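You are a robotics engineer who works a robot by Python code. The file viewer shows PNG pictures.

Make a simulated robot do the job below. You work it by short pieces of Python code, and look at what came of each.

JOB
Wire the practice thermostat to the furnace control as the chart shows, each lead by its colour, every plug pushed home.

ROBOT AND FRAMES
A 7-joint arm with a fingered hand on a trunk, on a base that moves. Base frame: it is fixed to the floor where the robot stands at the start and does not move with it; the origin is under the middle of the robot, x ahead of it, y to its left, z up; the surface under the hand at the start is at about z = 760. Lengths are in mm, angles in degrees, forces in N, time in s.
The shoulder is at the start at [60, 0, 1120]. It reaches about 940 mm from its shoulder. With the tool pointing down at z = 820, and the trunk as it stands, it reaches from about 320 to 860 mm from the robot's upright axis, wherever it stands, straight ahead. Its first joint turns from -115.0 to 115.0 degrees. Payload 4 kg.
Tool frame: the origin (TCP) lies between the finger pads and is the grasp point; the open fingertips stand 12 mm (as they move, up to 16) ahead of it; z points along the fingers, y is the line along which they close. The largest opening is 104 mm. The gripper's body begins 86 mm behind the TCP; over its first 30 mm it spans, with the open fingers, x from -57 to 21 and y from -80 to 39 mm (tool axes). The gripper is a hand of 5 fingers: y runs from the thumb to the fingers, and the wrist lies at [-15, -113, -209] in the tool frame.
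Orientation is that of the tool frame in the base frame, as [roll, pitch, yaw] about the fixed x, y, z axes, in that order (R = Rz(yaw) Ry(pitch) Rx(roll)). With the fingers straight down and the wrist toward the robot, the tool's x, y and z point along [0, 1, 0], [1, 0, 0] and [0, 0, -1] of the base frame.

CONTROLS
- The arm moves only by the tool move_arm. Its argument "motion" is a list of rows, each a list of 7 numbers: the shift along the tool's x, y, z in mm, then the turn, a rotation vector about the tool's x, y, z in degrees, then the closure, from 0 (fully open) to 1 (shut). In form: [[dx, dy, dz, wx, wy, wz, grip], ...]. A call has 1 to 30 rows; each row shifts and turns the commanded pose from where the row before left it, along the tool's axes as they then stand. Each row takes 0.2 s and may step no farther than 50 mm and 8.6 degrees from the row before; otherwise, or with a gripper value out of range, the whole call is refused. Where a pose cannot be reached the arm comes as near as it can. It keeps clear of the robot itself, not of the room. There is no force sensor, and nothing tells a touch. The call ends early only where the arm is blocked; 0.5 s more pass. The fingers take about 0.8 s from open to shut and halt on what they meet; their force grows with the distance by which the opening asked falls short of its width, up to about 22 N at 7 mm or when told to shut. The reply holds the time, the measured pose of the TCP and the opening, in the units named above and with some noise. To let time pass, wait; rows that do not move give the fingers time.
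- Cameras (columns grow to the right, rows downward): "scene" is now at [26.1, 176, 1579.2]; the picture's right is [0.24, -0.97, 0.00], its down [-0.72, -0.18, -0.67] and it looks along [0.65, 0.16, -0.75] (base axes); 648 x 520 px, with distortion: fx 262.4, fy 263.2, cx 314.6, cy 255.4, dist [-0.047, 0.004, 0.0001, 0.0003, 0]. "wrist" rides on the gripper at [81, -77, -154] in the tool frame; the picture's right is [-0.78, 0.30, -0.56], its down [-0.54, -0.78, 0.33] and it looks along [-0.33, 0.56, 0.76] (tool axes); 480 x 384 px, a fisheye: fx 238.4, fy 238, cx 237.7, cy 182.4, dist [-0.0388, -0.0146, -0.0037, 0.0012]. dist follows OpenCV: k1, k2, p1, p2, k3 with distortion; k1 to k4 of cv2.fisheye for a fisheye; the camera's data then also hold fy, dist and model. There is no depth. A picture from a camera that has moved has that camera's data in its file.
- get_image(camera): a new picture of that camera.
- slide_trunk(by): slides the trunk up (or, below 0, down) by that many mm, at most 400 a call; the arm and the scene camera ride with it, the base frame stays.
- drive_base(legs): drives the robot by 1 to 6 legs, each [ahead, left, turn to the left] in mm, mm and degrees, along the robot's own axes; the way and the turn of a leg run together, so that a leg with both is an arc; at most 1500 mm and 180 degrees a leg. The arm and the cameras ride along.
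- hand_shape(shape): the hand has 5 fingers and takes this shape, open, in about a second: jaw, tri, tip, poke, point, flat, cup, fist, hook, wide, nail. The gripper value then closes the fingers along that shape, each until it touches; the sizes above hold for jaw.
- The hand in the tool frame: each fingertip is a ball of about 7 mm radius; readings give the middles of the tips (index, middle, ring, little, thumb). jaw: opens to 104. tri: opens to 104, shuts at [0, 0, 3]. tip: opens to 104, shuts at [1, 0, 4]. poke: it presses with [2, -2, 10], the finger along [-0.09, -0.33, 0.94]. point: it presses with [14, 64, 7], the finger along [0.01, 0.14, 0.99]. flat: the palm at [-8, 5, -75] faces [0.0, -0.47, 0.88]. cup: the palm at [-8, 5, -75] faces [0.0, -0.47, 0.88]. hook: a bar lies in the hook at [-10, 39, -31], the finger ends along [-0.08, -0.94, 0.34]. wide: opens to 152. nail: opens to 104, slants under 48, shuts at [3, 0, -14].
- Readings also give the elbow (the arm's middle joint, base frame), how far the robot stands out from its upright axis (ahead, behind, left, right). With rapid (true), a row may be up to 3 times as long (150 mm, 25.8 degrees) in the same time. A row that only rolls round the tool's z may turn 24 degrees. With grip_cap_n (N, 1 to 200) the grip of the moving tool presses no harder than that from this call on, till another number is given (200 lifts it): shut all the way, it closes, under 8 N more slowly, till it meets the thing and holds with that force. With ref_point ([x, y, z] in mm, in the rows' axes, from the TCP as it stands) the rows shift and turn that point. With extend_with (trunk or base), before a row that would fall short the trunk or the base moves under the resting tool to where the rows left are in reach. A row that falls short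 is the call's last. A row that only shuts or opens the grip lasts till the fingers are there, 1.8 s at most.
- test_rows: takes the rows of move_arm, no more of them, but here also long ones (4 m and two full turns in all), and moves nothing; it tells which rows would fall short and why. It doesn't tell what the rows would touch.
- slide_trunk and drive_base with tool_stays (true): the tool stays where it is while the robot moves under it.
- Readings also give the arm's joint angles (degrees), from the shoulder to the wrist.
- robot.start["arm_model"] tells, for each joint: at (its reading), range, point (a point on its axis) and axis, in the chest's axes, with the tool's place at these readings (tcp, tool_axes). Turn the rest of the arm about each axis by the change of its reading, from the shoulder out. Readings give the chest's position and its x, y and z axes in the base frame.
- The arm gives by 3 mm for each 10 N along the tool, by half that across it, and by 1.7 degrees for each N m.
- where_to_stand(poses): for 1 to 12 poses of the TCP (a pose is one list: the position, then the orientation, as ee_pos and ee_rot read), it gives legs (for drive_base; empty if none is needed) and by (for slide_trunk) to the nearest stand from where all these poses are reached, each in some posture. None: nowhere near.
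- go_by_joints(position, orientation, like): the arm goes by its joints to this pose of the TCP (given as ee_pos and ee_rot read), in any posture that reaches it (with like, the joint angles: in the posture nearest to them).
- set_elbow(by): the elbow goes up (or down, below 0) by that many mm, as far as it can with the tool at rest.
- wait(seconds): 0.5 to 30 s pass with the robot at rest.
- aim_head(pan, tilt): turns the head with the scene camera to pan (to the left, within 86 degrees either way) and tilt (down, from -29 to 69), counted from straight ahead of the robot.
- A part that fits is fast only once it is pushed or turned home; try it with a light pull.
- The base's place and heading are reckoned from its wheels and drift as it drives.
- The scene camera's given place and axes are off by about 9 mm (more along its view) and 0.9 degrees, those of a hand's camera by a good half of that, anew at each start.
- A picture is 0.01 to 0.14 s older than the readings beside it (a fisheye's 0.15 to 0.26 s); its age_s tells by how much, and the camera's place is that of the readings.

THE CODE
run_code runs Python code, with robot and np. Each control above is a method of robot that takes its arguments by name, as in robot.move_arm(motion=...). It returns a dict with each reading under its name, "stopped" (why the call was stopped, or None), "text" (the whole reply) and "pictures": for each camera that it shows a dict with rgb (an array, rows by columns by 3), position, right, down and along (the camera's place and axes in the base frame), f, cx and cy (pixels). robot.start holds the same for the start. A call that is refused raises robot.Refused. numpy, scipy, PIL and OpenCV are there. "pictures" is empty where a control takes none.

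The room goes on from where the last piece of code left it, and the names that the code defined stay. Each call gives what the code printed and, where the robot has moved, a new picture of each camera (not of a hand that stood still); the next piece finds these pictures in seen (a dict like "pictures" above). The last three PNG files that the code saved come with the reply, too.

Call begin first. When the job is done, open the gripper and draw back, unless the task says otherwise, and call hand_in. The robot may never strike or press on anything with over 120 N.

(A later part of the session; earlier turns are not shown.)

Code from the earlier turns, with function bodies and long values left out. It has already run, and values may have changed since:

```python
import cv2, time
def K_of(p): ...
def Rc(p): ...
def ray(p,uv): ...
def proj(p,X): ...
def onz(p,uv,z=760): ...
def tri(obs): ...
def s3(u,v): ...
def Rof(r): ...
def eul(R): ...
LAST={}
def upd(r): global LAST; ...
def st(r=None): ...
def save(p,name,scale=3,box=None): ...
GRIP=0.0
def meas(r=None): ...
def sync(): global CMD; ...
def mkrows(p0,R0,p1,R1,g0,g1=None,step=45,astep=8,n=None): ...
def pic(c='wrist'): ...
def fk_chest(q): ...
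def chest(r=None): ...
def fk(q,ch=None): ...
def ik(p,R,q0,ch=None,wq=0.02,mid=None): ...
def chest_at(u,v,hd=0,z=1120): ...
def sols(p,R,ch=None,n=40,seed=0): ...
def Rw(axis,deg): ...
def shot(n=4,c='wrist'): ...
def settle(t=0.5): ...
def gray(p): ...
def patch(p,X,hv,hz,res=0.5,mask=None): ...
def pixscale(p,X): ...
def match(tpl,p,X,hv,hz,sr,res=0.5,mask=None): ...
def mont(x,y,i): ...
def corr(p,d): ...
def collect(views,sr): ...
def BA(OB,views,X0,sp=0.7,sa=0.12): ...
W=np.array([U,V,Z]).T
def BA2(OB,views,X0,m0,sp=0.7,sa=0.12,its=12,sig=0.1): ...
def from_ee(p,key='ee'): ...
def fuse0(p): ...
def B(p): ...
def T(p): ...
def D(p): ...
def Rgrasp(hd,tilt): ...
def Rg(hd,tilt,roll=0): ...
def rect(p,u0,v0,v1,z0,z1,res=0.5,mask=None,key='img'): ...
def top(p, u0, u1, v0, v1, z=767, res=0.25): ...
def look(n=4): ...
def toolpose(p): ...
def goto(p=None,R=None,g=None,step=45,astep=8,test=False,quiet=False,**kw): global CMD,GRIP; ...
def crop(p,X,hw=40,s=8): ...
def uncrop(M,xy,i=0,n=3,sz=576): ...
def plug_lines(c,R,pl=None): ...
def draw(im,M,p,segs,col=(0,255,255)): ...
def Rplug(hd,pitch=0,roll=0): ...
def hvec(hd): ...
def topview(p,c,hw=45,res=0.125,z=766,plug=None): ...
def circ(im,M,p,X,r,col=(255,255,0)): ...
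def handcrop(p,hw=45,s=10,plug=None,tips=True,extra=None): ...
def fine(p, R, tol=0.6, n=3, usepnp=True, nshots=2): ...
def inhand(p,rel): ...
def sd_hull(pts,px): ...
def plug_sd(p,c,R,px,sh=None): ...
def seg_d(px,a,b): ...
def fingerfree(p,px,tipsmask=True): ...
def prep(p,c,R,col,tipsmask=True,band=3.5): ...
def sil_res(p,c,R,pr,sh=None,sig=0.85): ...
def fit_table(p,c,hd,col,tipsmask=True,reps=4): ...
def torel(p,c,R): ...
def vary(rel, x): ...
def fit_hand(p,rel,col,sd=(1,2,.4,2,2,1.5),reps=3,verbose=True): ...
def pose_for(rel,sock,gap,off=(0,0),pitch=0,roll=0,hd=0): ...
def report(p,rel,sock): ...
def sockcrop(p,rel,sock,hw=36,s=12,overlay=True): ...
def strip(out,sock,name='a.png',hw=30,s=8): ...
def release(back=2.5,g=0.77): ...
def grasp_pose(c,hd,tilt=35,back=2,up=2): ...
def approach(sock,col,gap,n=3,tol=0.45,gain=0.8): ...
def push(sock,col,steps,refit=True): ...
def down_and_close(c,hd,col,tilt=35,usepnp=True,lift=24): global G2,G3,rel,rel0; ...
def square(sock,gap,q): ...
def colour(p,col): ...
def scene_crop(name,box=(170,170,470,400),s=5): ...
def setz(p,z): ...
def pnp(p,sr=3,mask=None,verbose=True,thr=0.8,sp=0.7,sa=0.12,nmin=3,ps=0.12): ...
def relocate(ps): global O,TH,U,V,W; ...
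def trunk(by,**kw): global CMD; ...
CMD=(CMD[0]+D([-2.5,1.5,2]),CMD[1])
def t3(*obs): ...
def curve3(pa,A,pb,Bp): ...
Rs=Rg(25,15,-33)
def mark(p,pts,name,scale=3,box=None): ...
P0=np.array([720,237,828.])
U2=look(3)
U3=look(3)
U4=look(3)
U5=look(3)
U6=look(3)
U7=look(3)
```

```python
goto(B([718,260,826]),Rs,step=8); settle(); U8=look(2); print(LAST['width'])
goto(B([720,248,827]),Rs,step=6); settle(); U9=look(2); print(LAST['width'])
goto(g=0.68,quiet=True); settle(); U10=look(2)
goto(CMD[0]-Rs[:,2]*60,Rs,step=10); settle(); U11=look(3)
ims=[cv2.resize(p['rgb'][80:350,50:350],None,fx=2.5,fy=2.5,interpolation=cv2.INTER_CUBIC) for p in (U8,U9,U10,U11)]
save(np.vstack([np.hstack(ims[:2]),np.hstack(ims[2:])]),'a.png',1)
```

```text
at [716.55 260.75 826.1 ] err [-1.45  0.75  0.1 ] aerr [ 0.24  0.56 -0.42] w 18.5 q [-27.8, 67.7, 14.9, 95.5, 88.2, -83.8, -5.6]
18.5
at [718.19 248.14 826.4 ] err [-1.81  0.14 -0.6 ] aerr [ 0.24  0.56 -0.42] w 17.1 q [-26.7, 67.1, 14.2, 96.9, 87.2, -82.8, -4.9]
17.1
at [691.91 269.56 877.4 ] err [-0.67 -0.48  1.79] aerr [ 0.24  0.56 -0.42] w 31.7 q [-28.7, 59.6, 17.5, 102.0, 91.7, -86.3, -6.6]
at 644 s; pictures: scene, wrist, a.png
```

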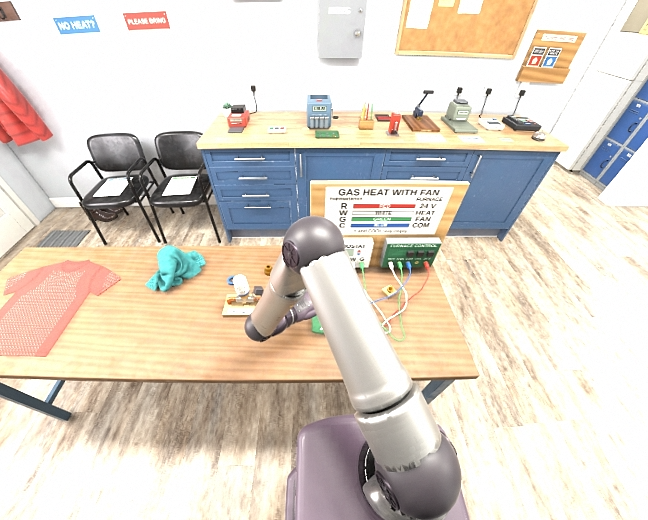

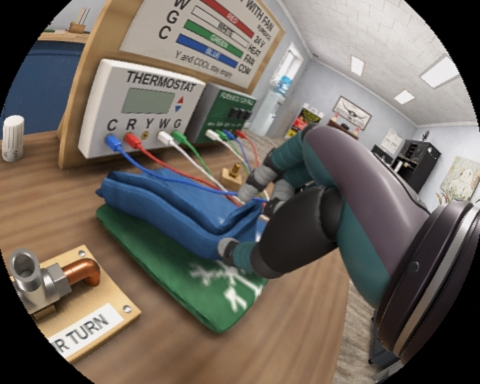

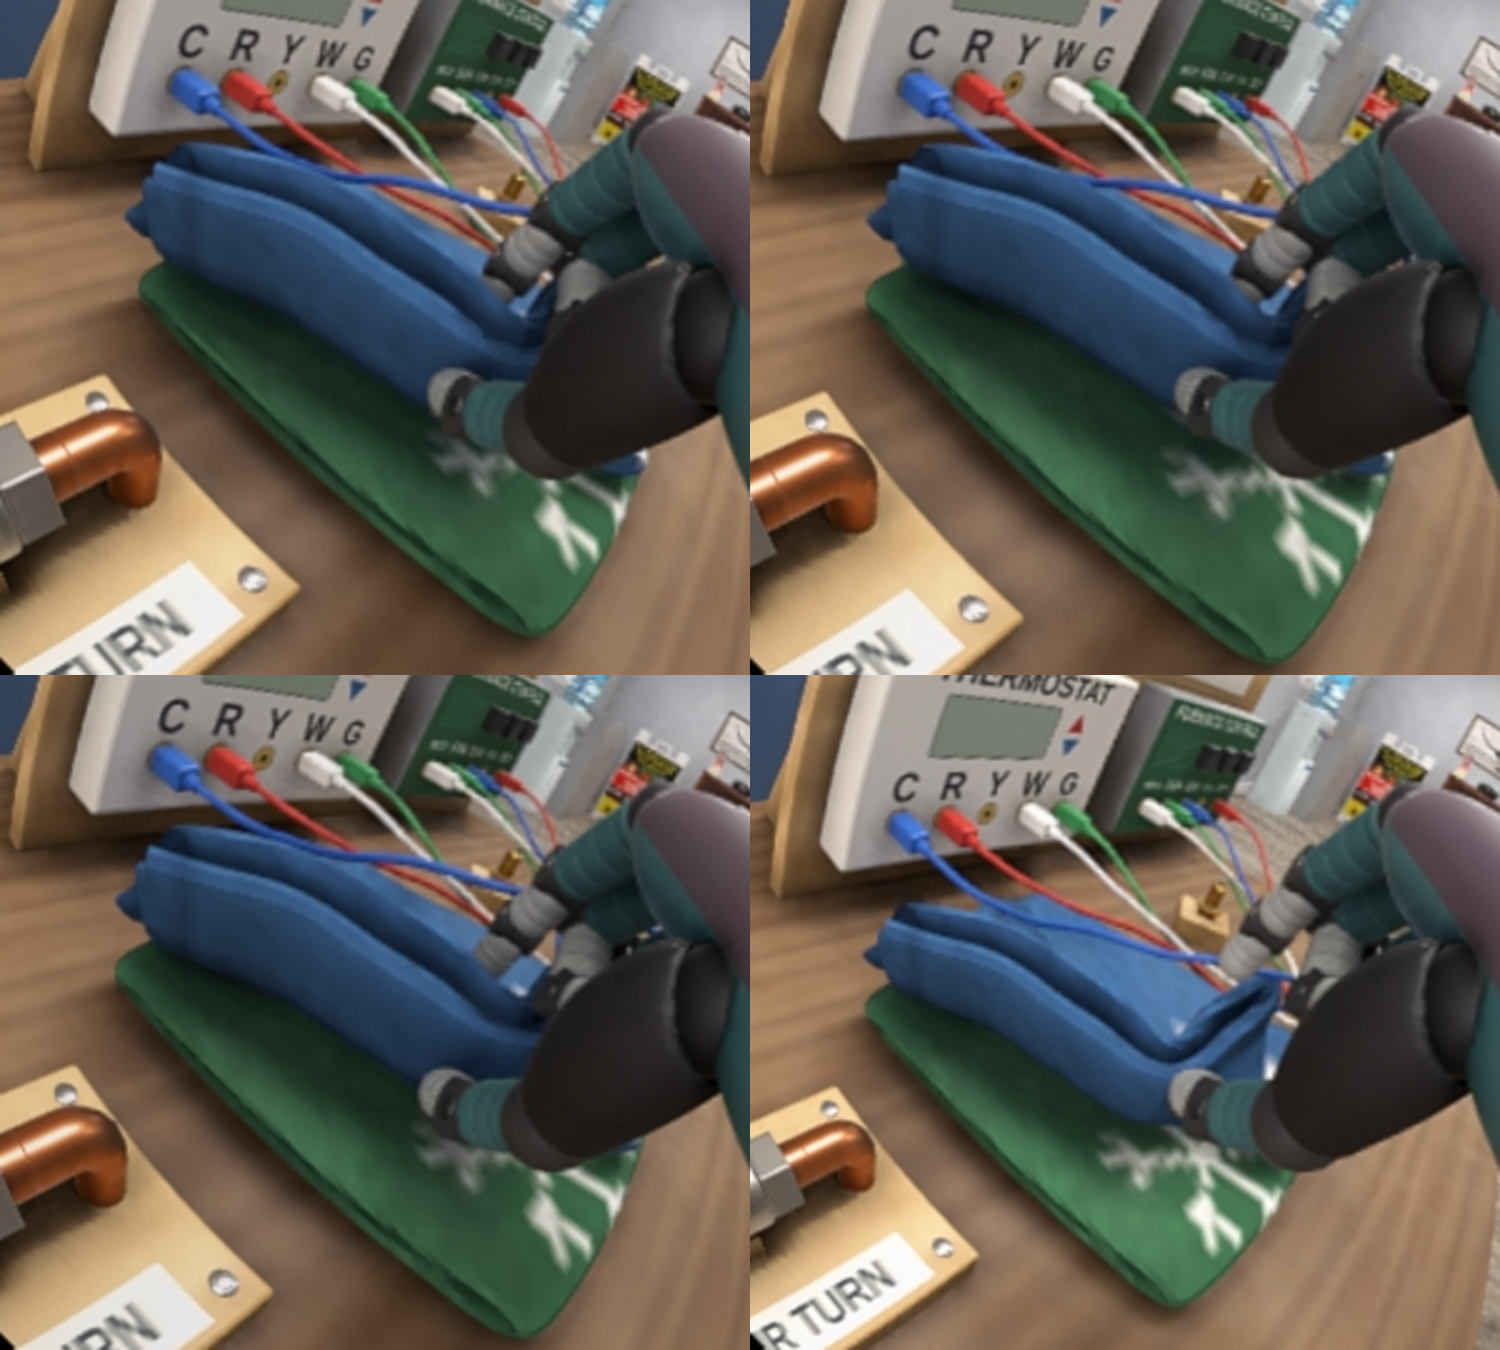

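```python
goto(B([660,240,935]),Rg(15,25,-10),step=25,quiet=True)
goto(B([640,215,930]),Rg(10,30),step=30); settle()
V4=pnp(look(6)); save(V4,'a.png',4.5,(50,110,300,330))
goto(B([660,130,950]),Rg(0,30),step=30); settle()
V3=pnp(look(6)); save(V3,'b.png',4.5,(50,164,300,384))
goto(B([720,90,950]),Rg(0,30),step=30); settle()
V1=pnp(look(6)); save(V1,'c.png',4.5,(70,164,320,384))
```

```text
at [639.91 214.39 929.7 ] err [-0.09 -0.61 -0.3 ] aerr [ 0.22  0.24 -0.08] w 31.7 q [-9.1, 33.0, 25.5, 126.7, 93.6, -57.8, 13.5]
pnp n 29 med px 0.026 tcp shift [-0.46 -0.18  0.26] rot [-0.05 -0.02  0.06]
at [659.26 130.4  948.4 ] err [-0.74  0.4  -1.6 ] aerr [ 0.26  0.6  -0.08] w 31.7 q [0.0, 28.9, 21.1, 125.4, 97.0, -54.0, 6.8]
pnp n 39 med px 0.027 tcp shift [0.35 0.11 1.82] rot [-0.02 -0.01  0.03]
at [719.05  87.8  950.1 ] err [-0.95 -2.2   0.1 ] aerr [ 0.35  0.6  -0.03] w 31.7 q [5.2, 33.0, 17.6, 116.3, 94.8, -49.7, -1.6]
pnp n 37 med px 0.032 tcp shift [0.29 0.68 0.48] rot [ 0.02 -0.04  0.05]
at 650 s; pictures: scene, wrist, a.png, b.png, c.png
```

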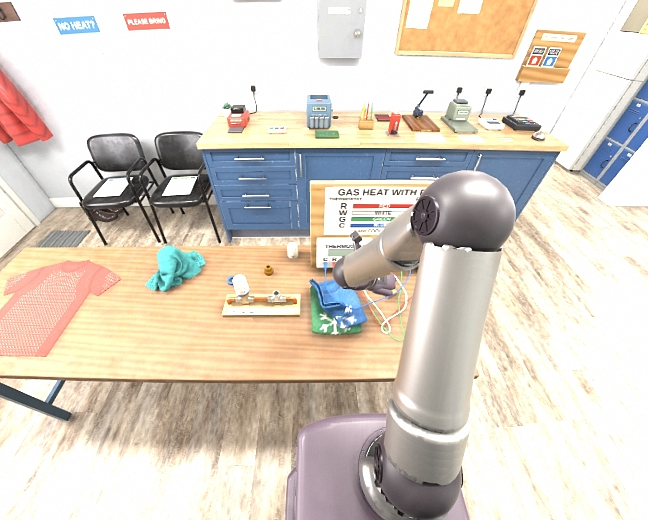

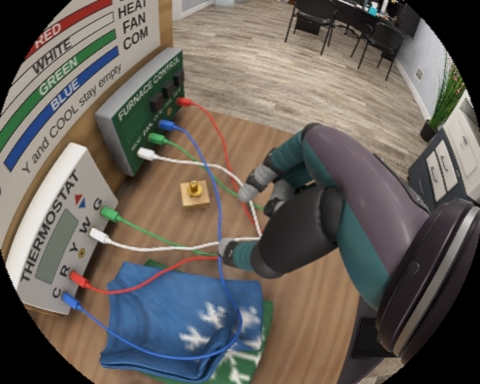

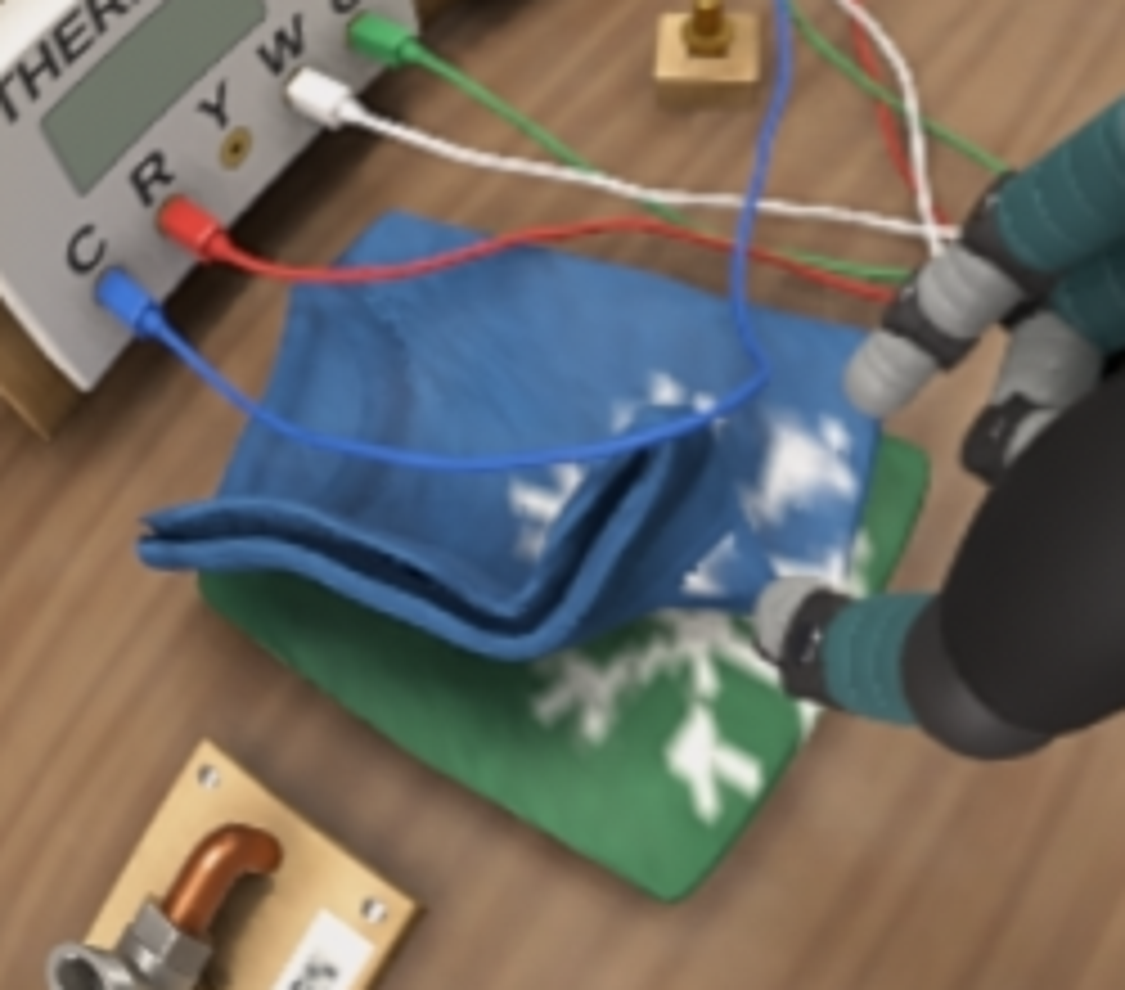

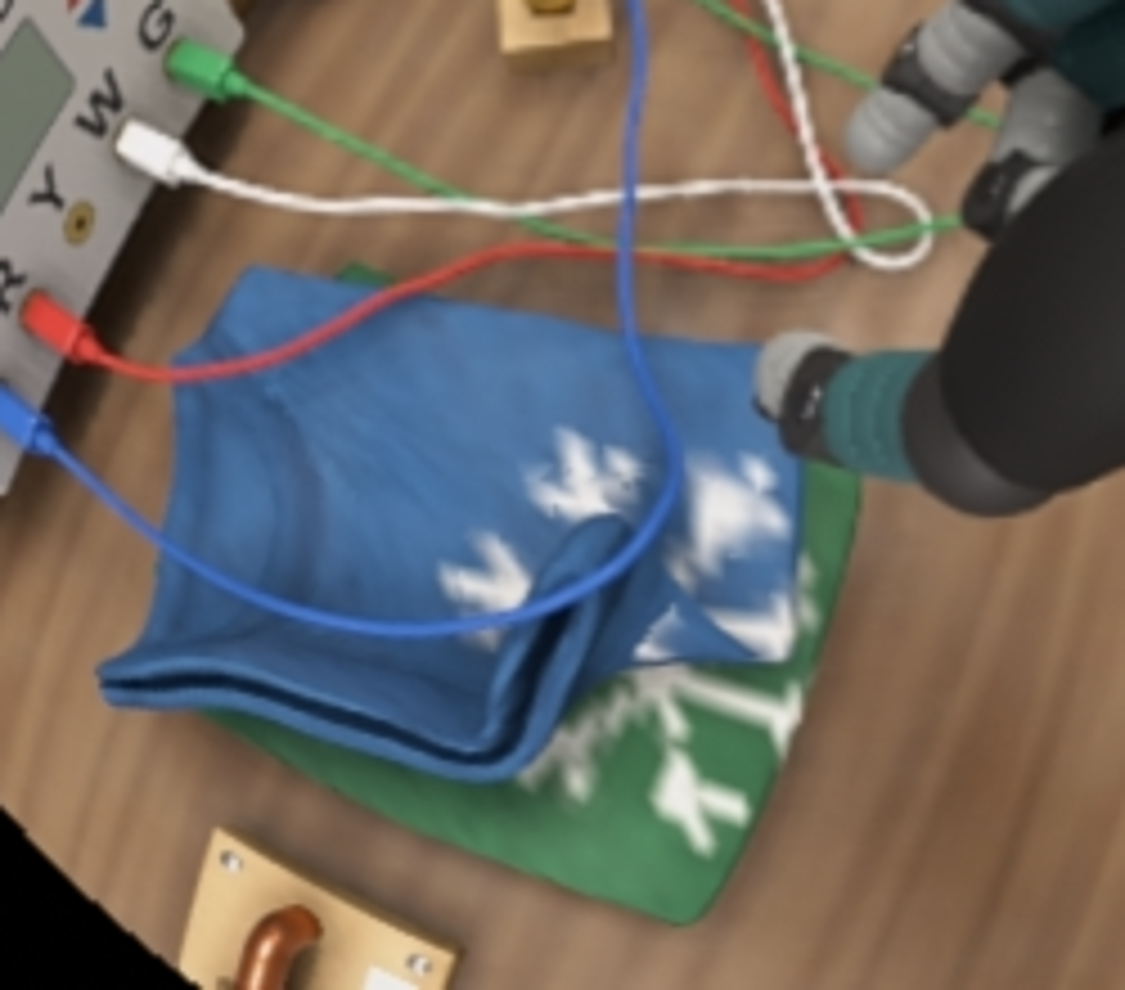

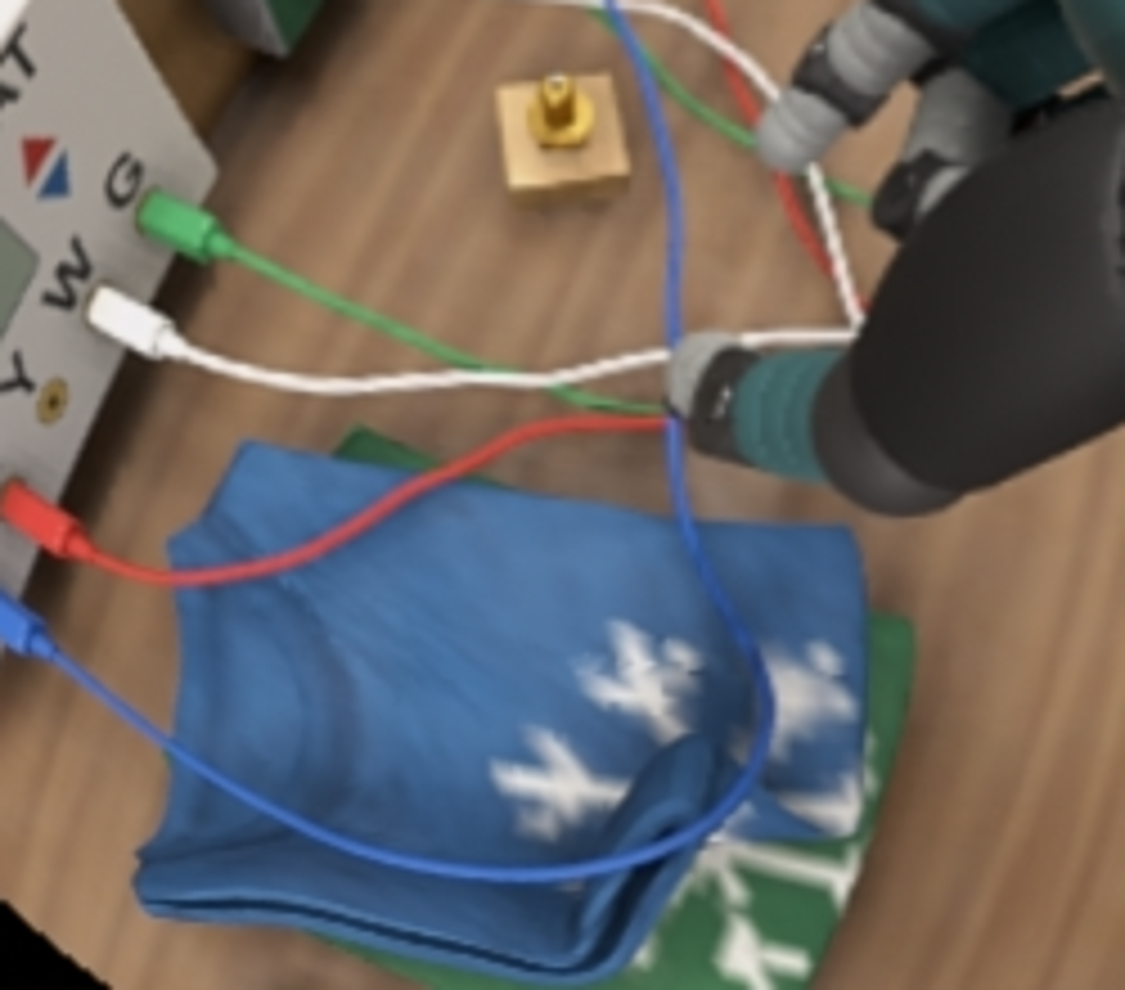

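```python
def c4(uv): return ((50+uv[0]/4.5)*3,(110+uv[1]/4.5)*3)
def c3(uv): return ((50+uv[0]/4.5)*3,(164+uv[1]/4.5)*3)
def c1(uv): return ((70+uv[0]/4.5)*3,(164+uv[1]/4.5)*3)
def tt(a4,a3,a1):
    obs=[]
    if a4: obs.append((V4,c4(a4)))
    if a3: obs.append((V3,c3(a3)))
    if a1: obs.append((V1,c1(a1)))
    return t3(*obs)
print('BL',tt((140,540),(100,680),(137,875)))
print('kink gap',tt((515,622),(490,757),(580,962)))
print('FL',tt((690,405),(610,517),(695,737)))
print('front fold',tt(None,(790,660),(855,835)))
print('front node',tt((690,600),(635,665),(705,845)))
print('BR',tt((395,212),(250,266),(245,441)))
print('snow top arm',tt((520,490),(445,572),(495,768)))
print('snow right arm',tt((660,380),(568,432),(620,625)))
print('green FL',tt((672,900),(688,924),None))
print('cord'); curve3(V3,[c3(x) for x in [(170,550),(260,602),(350,625),(440,628),(520,612),(590,583),(645,538),(675,480),(660,410),(630,330)]],V1,[c1(x) for x in [(50,655),(170,745),(280,815),(380,858),(500,878),(600,868),(690,838),(750,785),(768,720),(750,645),(710,580),(680,500),(672,400),(672,200)]]);
print('edge'); curve3(V3,[c3(x) for x in [(170,678),(230,682),(300,703),(400,738),(520,720),(540,660),(570,600)]],V4,[c4(x) for x in [(145,533),(220,527),(280,526),(350,555),(430,585),(490,620),(520,622),(555,590),(590,520),(640,460),(680,420)]]);
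```

```text
BL (array([831.4, 294.8, 818.4]), np.float64(1.2))
kink gap (array([706.8, 248.3, 837.1]), np.float64(1.1))
FL (array([699. , 174.3, 842.8]), np.float64(0.6))
front fold (array([642.4, 193.1, 794.3]), np.float64(0.3))
front node (array([683.1, 208.8, 791.8]), np.float64(1.0))
BR (array([855.9, 140.4, 794.4]), np.float64(1.1))
snow top arm (array([746.9, 205.2, 792.8]), np.float64(0.7))
snow right arm (array([727.7, 148.8, 794.5]), np.float64(0.3))
green FL (array([643.5, 289.6, 776.9]), np.float64(0.1))
cord
(263.3333333333333, 858.6666666666667) [821. 242. 822.] 0.1
(323.3333333333333, 893.3333333333333) [779. 239. 840.] 0.0
(383.3333333333333, 908.6666666666667) [746. 230. 856.] 0.1
(443.3333333333333, 910.6666666666666) [723. 219. 864.] 0.3
(496.66666666666663, 900.0) [706. 207. 868.] 0.3
(543.3333333333334, 880.6666666666666) [693. 195. 870.] 0.3
(580.0, 850.6666666666666) [685. 179. 864.] 0.2
(600.0, 812.0) [686. 159. 842.] 0.1
(590.0, 765.3333333333334) [700. 136. 815.] 0.0
(570.0, 712.0) [718. 115. 812.] 0.0
edge
(263.3333333333333, 943.9999999999999) [798. 276. 837.] 0.0
(303.33333333333337, 946.6666666666666) [777. 265. 843.] 0.2
(350.0, 960.6666666666667) [757. 259. 841.] 0.2
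(416.66666666666663, 984.0) [727. 254. 845.] 0.1
(496.66666666666663, 972.0) [699. 234. 854.] 0.1
(510.0, 931.9999999999999) [699. 217. 858.] 0.1
(530.0, 892.0000000000001) [698. 200. 858.] 0.1
at 650 s; pictures: none, as the robot has not moved
```

```python
Rp_=Rg(35,-6,20); print(np.round(W.T@Rp_,2))
def tipsT():
    pm,Rm=meas(); return [T(pm+Rm@np.array(LAST['fingertips'][i])).round(1) for i in (0,4)]
def tcp_for_thumb(X,R,half): return B(np.array(X,float))-R@np.array([0,-half,3.])
def tcp_for_index(X,R,half): return B(np.array(X,float))-R@np.array([0,half,3.])
pA=tcp_for_thumb([718,240,905],Rp_,31); pB=tcp_for_thumb([732,220,821],Rp_,31); pC=tcp_for_index([765,172,799],Rg(35,-6,8),59)
print(T(pA),T(pB),T(pC),'wrist',T(pB+Rp_@[-15,-113,-209]),'cam',T(pB+Rp_@[81,-77,-154]))
t=robot.test_rows(motion=mkrows(CMD[0],CMD[1],pA+[0,0,30],Rp_,GRIP,None,45,8)+mkrows(pA+[0,0,30],Rp_,pB,Rp_,GRIP,None,45,8)+mkrows(pB,Rp_,pC,Rg(35,-6,8),GRIP,None,45,8)); print(t['text'])
if 'every row' in t['text']:
    goto(pA+[0,0,40],Rp_,g=0.56,step=30,grip_cap_n=200); goto(pA,Rp_,step=15); settle()
    Q1=pnp(look(4)); print(tipsT(),LAST['width'],LAST['fingertips']); mark(Q1,[[718,240,875],[722,235,857],[732,220,821],[765,172,793]],'a.png')
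```

```text
[[ 0.79  0.54 -0.28]
 [ 0.6  -0.77  0.22]
 [-0.1  -0.34 -0.93]]
[735.55 215.48 897.2 ] [749.55 195.48 813.2 ] [731.98 219.7  810.17] wrist [ 735.4   227.76 1048.64] cam [815.61 269.65 975.5 ]
every row is in reach
fingertips at the last pose, as now bent (base frame): [[660.0, 397.0, 802.0], [642.0, 407.0, 858.0], [631.0, 397.0, 868.0], [625.0, 389.0, 876.0], [623.0, 428.0, 811.0]]
at [735.09 216.68 938.1 ] err [-0.46  1.19  0.9 ] aerr [ 0.36  0.85 -0.27] w 43.3 q [13.7, 46.0, 38.8, 89.3, 128.8, -63.0, -83.5]
at [735.2  214.46 896.8 ] err [-0.35 -1.02 -0.4 ] aerr [ 0.48  0.69 -0.47] w 43.3 q [12.5, 50.2, 36.7, 89.9, 125.5, -59.2, -80.3]
pnp n 11 med px 0.042 tcp shift [0.43 0.21 0.06] rot [0.11 0.06 0.12]
[array([749.7, 192.3, 882.8]), array([717.4, 237.6, 904.8])] 43.3 [[-0.2, 29.8, 3.9], [-9.0, -4.5, -46.1], [-25.3, -7.4, -55.3], [-35.5, -7.7, -61.7], [-1.3, -30.0, 3.2]]
at 653 s; pictures: scene, wrist, a.png
```

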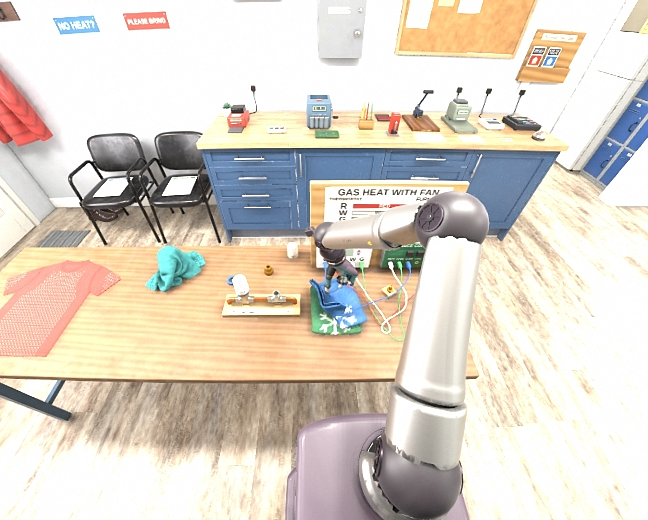

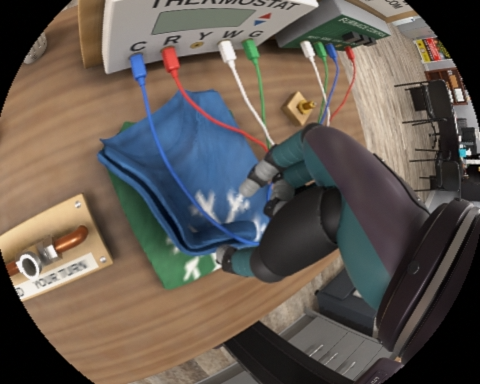

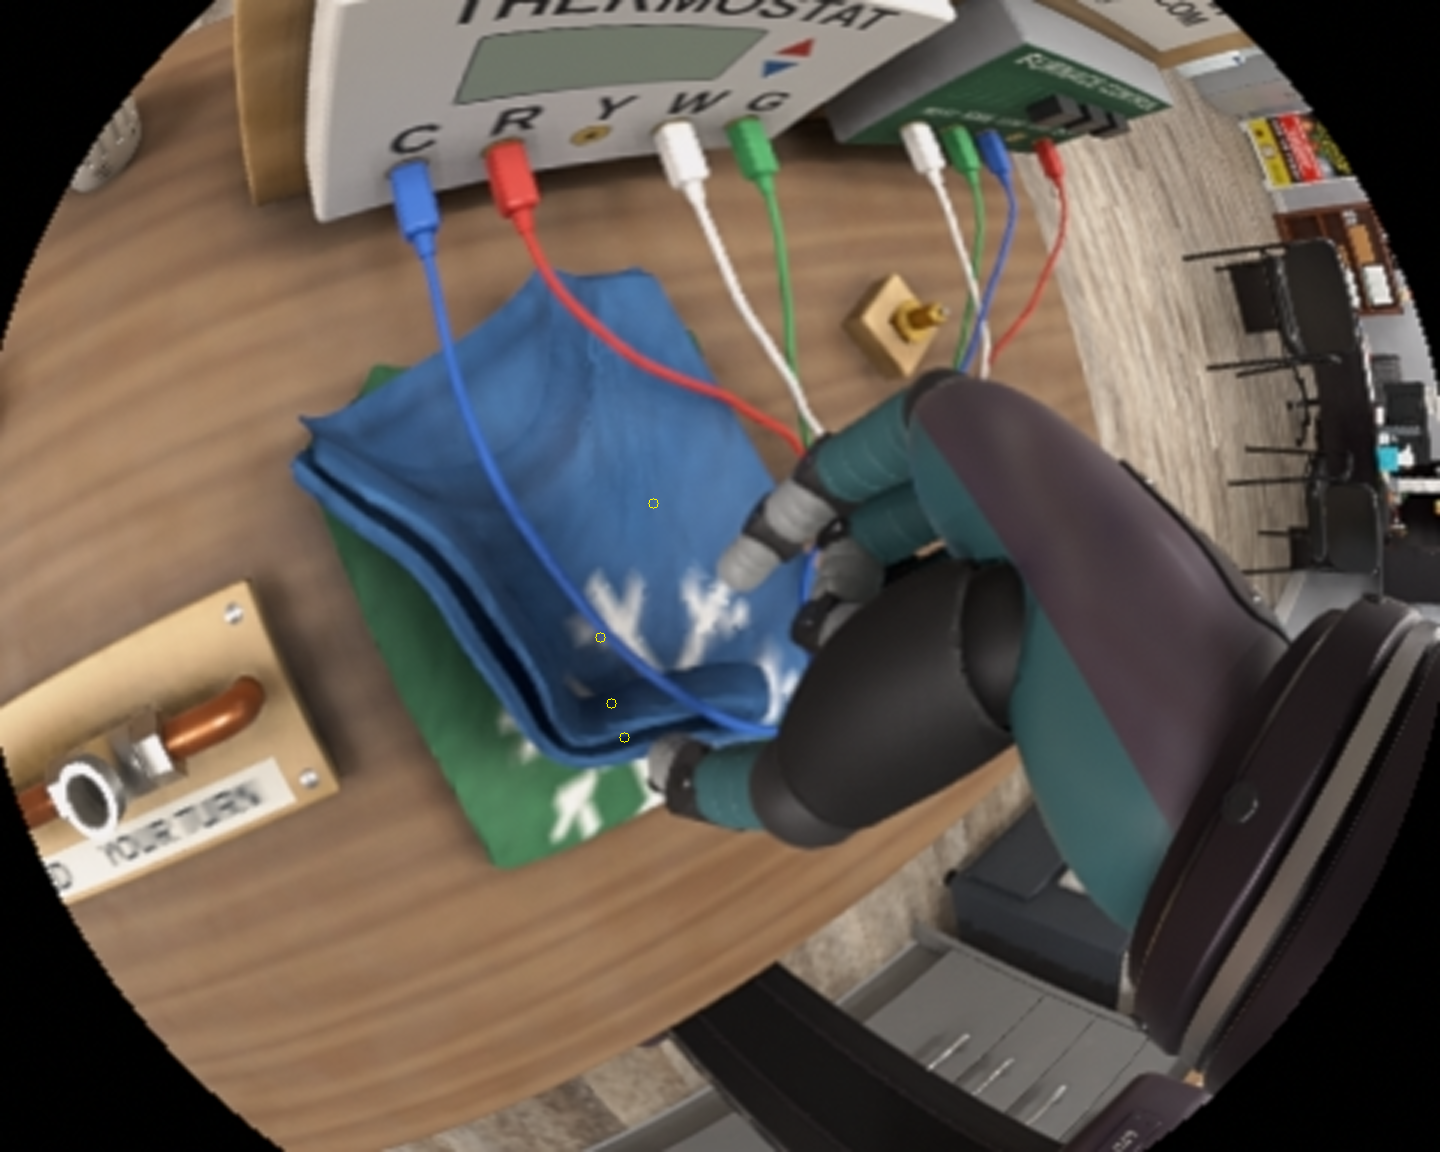

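```python
half=30
goto(tcp_for_thumb([720,240,875],Rp_,half),Rp_,step=10,quiet=True)
goto(tcp_for_thumb([724,236,856],Rp_,half),Rp_,step=6,quiet=True); settle(); Q2=look(2); print(tipsT())
goto(tcp_for_thumb([731,223,840],Rp_,half),Rp_,step=6,quiet=True)
goto(tcp_for_thumb([731,221,827],Rp_,half),Rp_,step=5); settle(); print(tipsT())
for k in range(6):
    goto(CMD[0]+[0,0,-2],quiet=True); settle(); e=(meas()[0]-CMD[0])@W; print(e.round(1),tipsT(),LAST['fingertips'][0])
    if e[2]>1.8: break
Q3=look(3)
ims=[cv2.resize(p['rgb'][60:340,60:340],None,fx=2.7,fy=2.7,interpolation=cv2.INTER_CUBIC) for p in (Q2,Q3)]
save(np.hstack(ims),'a.png',1); scene_crop('b.png',(285,240,405,345),8)
```

```text
[array([754. , 189.4, 834.8]), array([721.8, 234.7, 856.8])]
at [747.81 194.7  823.7 ] err [-0.2  -2.55  4.16] aerr [-0.02  0.19 -0.6 ] w 43.9 q [10.8, 59.0, 31.0, 87.0, 119.9, -52.5, -77.6]
[array([760.2, 174.3, 811.6]), array([729.5, 217.9, 831.6])]
at [747.07 195.75 823.7 ] err [-0.95 -1.51  6.16] aerr [-0.18  0.07 -0.58] w 43.1 q [10.6, 59.0, 30.9, 86.9, 119.9, -52.5, -77.4]
[-1.2 -1.   6.6] [array([760.6, 176.2, 810.8]), array([728.9, 219.5, 831.4])] [0.5, 27.4, 4.2]
at 660 s; pictures: scene, wrist, a.png, b.png
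```

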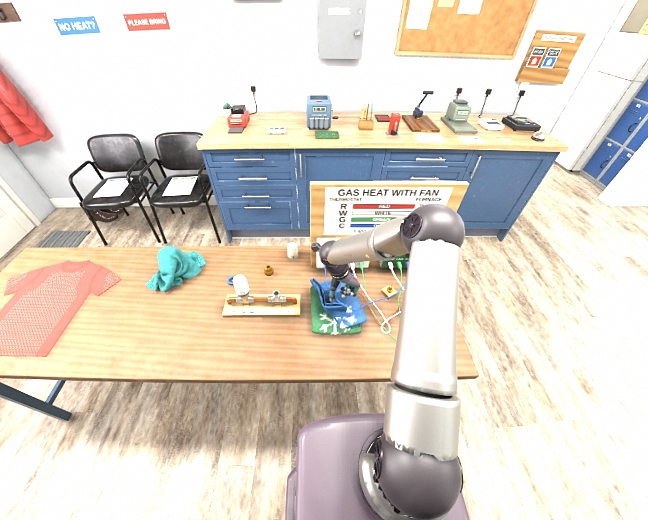

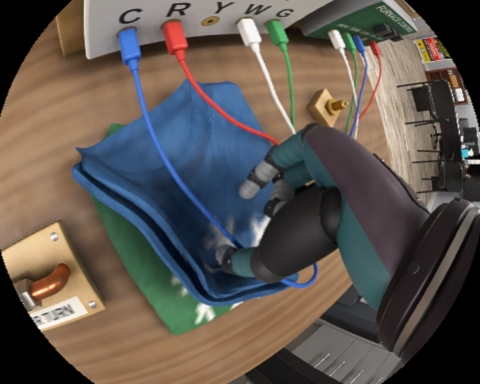

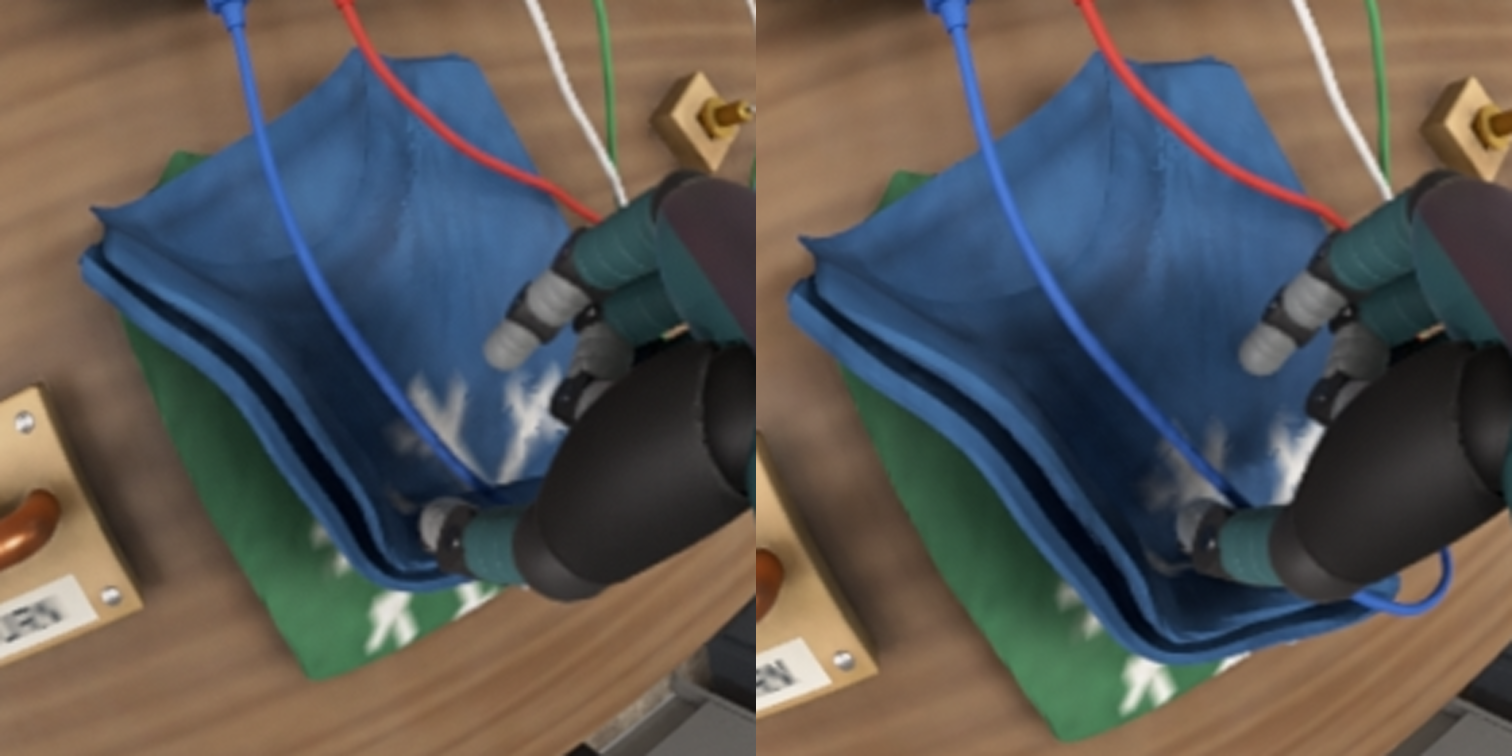

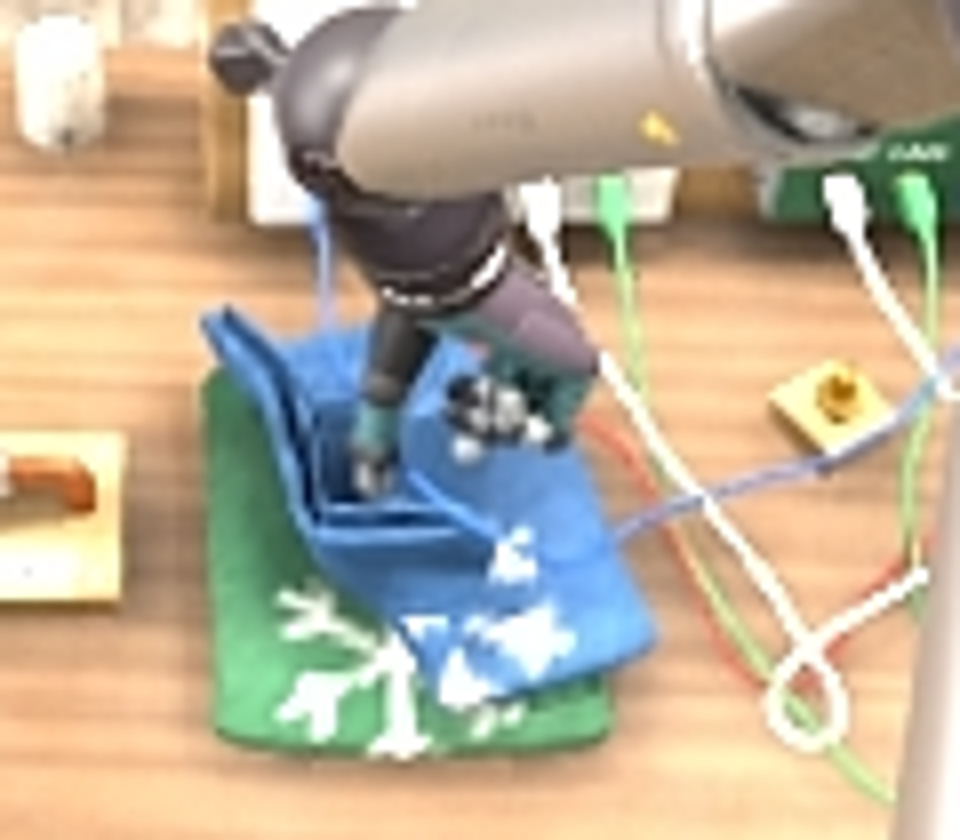

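```python
print(LAST['fingertips'],LAST['width'],GRIP)
PIN=np.array([762,176.5,807.5])
def spread(g,roll,hd=35,pin=None,tilt=-6):
    pin=PIN if pin is None else pin
    half=7+52*(1-g)
    R=Rg(hd,tilt,roll); goto(tcp_for_index(pin,R,half),R,g=g,step=5,quiet=True); settle()
    print('g',g,'err',((meas()[0]-CMD[0])@W).round(1),'tips',tipsT(),'w',LAST['width'],LAST['fingertips'][0],LAST['fingertips'][4])
    return look(2)
SQ=[spread(0.56,20)]
for g,ro in [(0.48,20),(0.40,19),(0.32,18)]: SQ.append(spread(g,ro))
ims=[cv2.resize(p['rgb'][60:370,50:350],None,fx=2.4,fy=2.4,interpolation=cv2.INTER_CUBIC) for p in SQ]
save(np.vstack([np.hstack(ims[:2]),np.hstack(ims[2:])]),'a.png',1); scene_crop('b.png',(285,240,405,345),8)
```

```text
[[0.5, 27.4, 4.2], [-9.0, -4.5, -46.1], [-25.3, -7.4, -55.3], [-35.5, -7.7, -61.7], [-1.3, -30.0, 3.2]] 42.7 0.56
at [744.73 198.9  826.1 ] err [-2.    0.05  5.58] aerr [-0.16  0.21 -0.49] w 45.8 q [10.5, 58.7, 31.1, 87.3, 120.1, -52.7, -77.1]
g 0.56 err [-0.6 -0.1  5.1] tips [array([761.5, 176.2, 809.5]), array([727.5, 223.3, 834. ])] w 43.8 [0.6, 31.1, 5.8] [-1.2, -31.8, 2.8]
at [743.02 202.39 826.8 ] err [-1.48  0.35  4.85] aerr [-0.02  0.19 -0.5 ] w 54.3 q [10.2, 58.4, 31.2, 87.6, 120.2, -52.8, -76.8]
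g 0.48 err [-1.5  0.5  5. ] tips [array([760.5, 176.4, 811. ]), array([723.8, 230.2, 835.7])] w 54.2 [0.1, 35.0, 4.1] [0.2, -34.6, 3.3]
at [743.46 205.8  827.9 ] err [1.36 0.33 5.14] aerr [-0.15  0.05 -0.78] w 62.2 q [9.1, 57.9, 30.7, 88.3, 119.3, -52.8, -74.8]
g 0.4 err [ 1.  -0.8  4.8] tips [array([764.3, 172.7, 810.7]), array([722.4, 235.5, 836.9])] w 65.4 [-0.3, 41.7, 3.9] [0.8, -38.2, 3.0]
g 0.32 err [-2.8  2.8  3.9] tips [array([757. , 181.1, 811.2]), array([713.2, 246.3, 837.6])] w 70.8 [-0.4, 39.8, 3.9] [0.4, -43.1, 3.3]
at 665 s; pictures: scene, wrist, a.png, b.png
```

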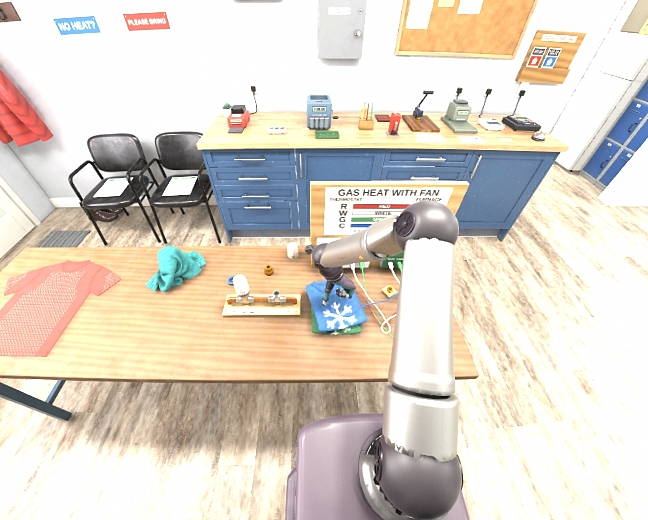

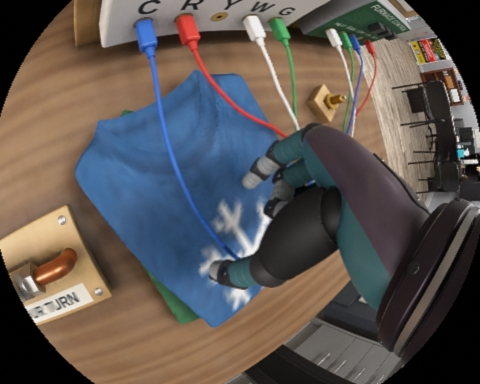

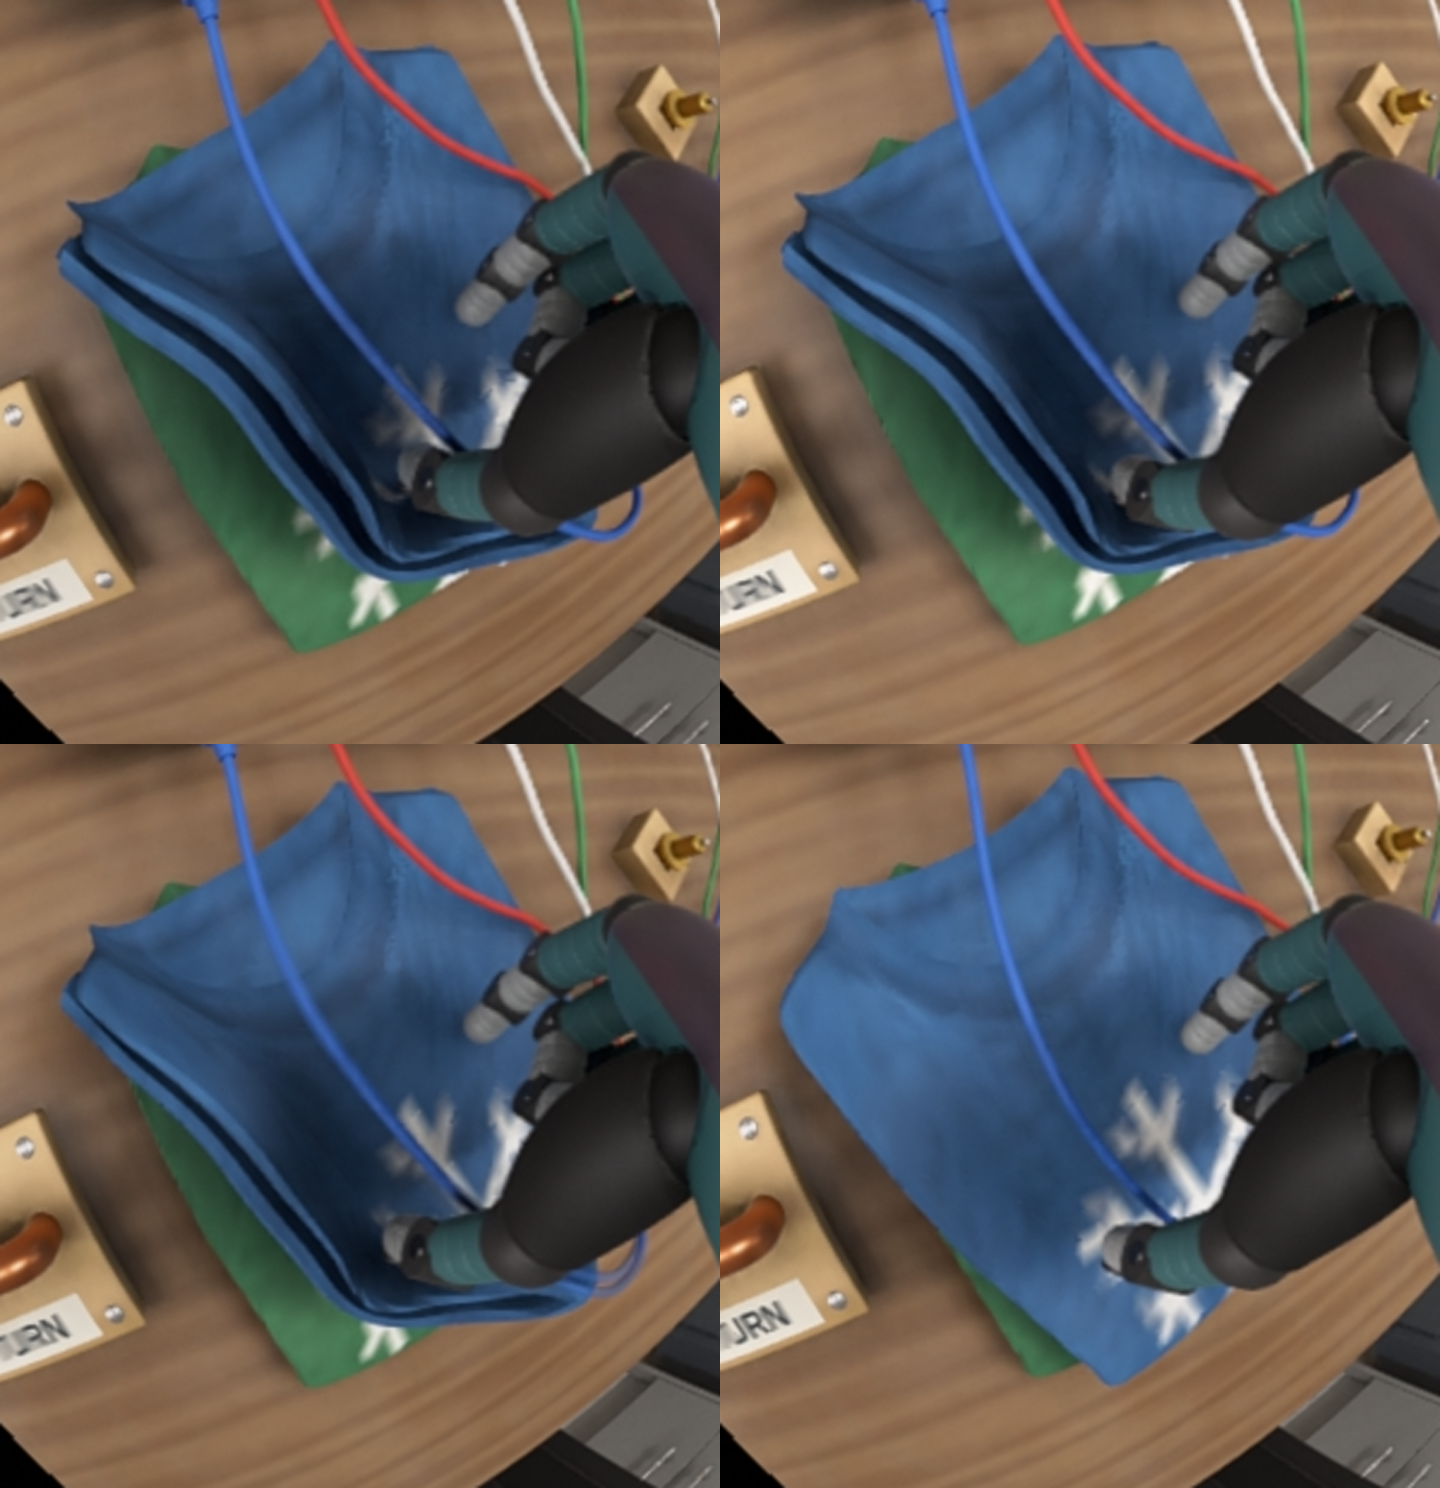

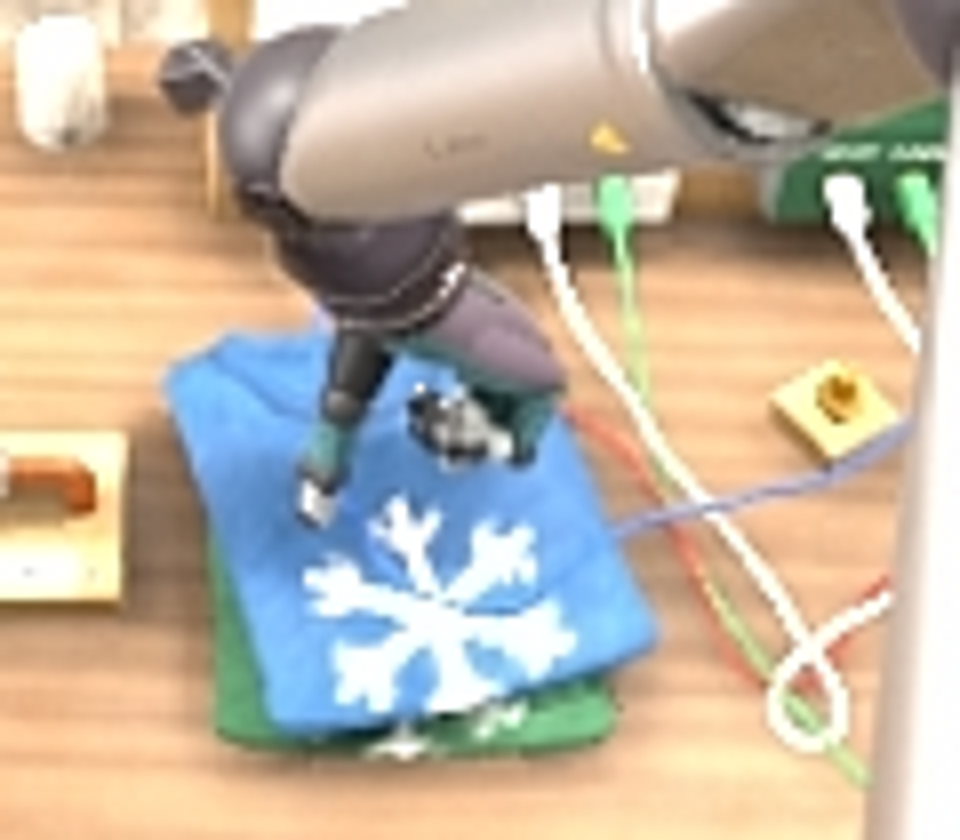

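```python
goto(CMD[0]+[0,0,20],step=7,quiet=True); goto(CMD[0]+[0,0,35],step=10,quiet=True); settle(); L1=look(2)
goto(CMD[0]+[0,0,45],step=12,quiet=True); settle(); L2=pnp(look(4))
save(L1,'a.png',2); save(L2,'b.png',2); scene_crop('c.png',(285,240,435,355),7)
```

```text
pnp n 19 med px 0.049 tcp shift [0.17 0.13 0.5 ] rot [ 0.01 -0.09  0.08]
at 670 s; pictures: scene, wrist, a.png, b.png, c.png
```

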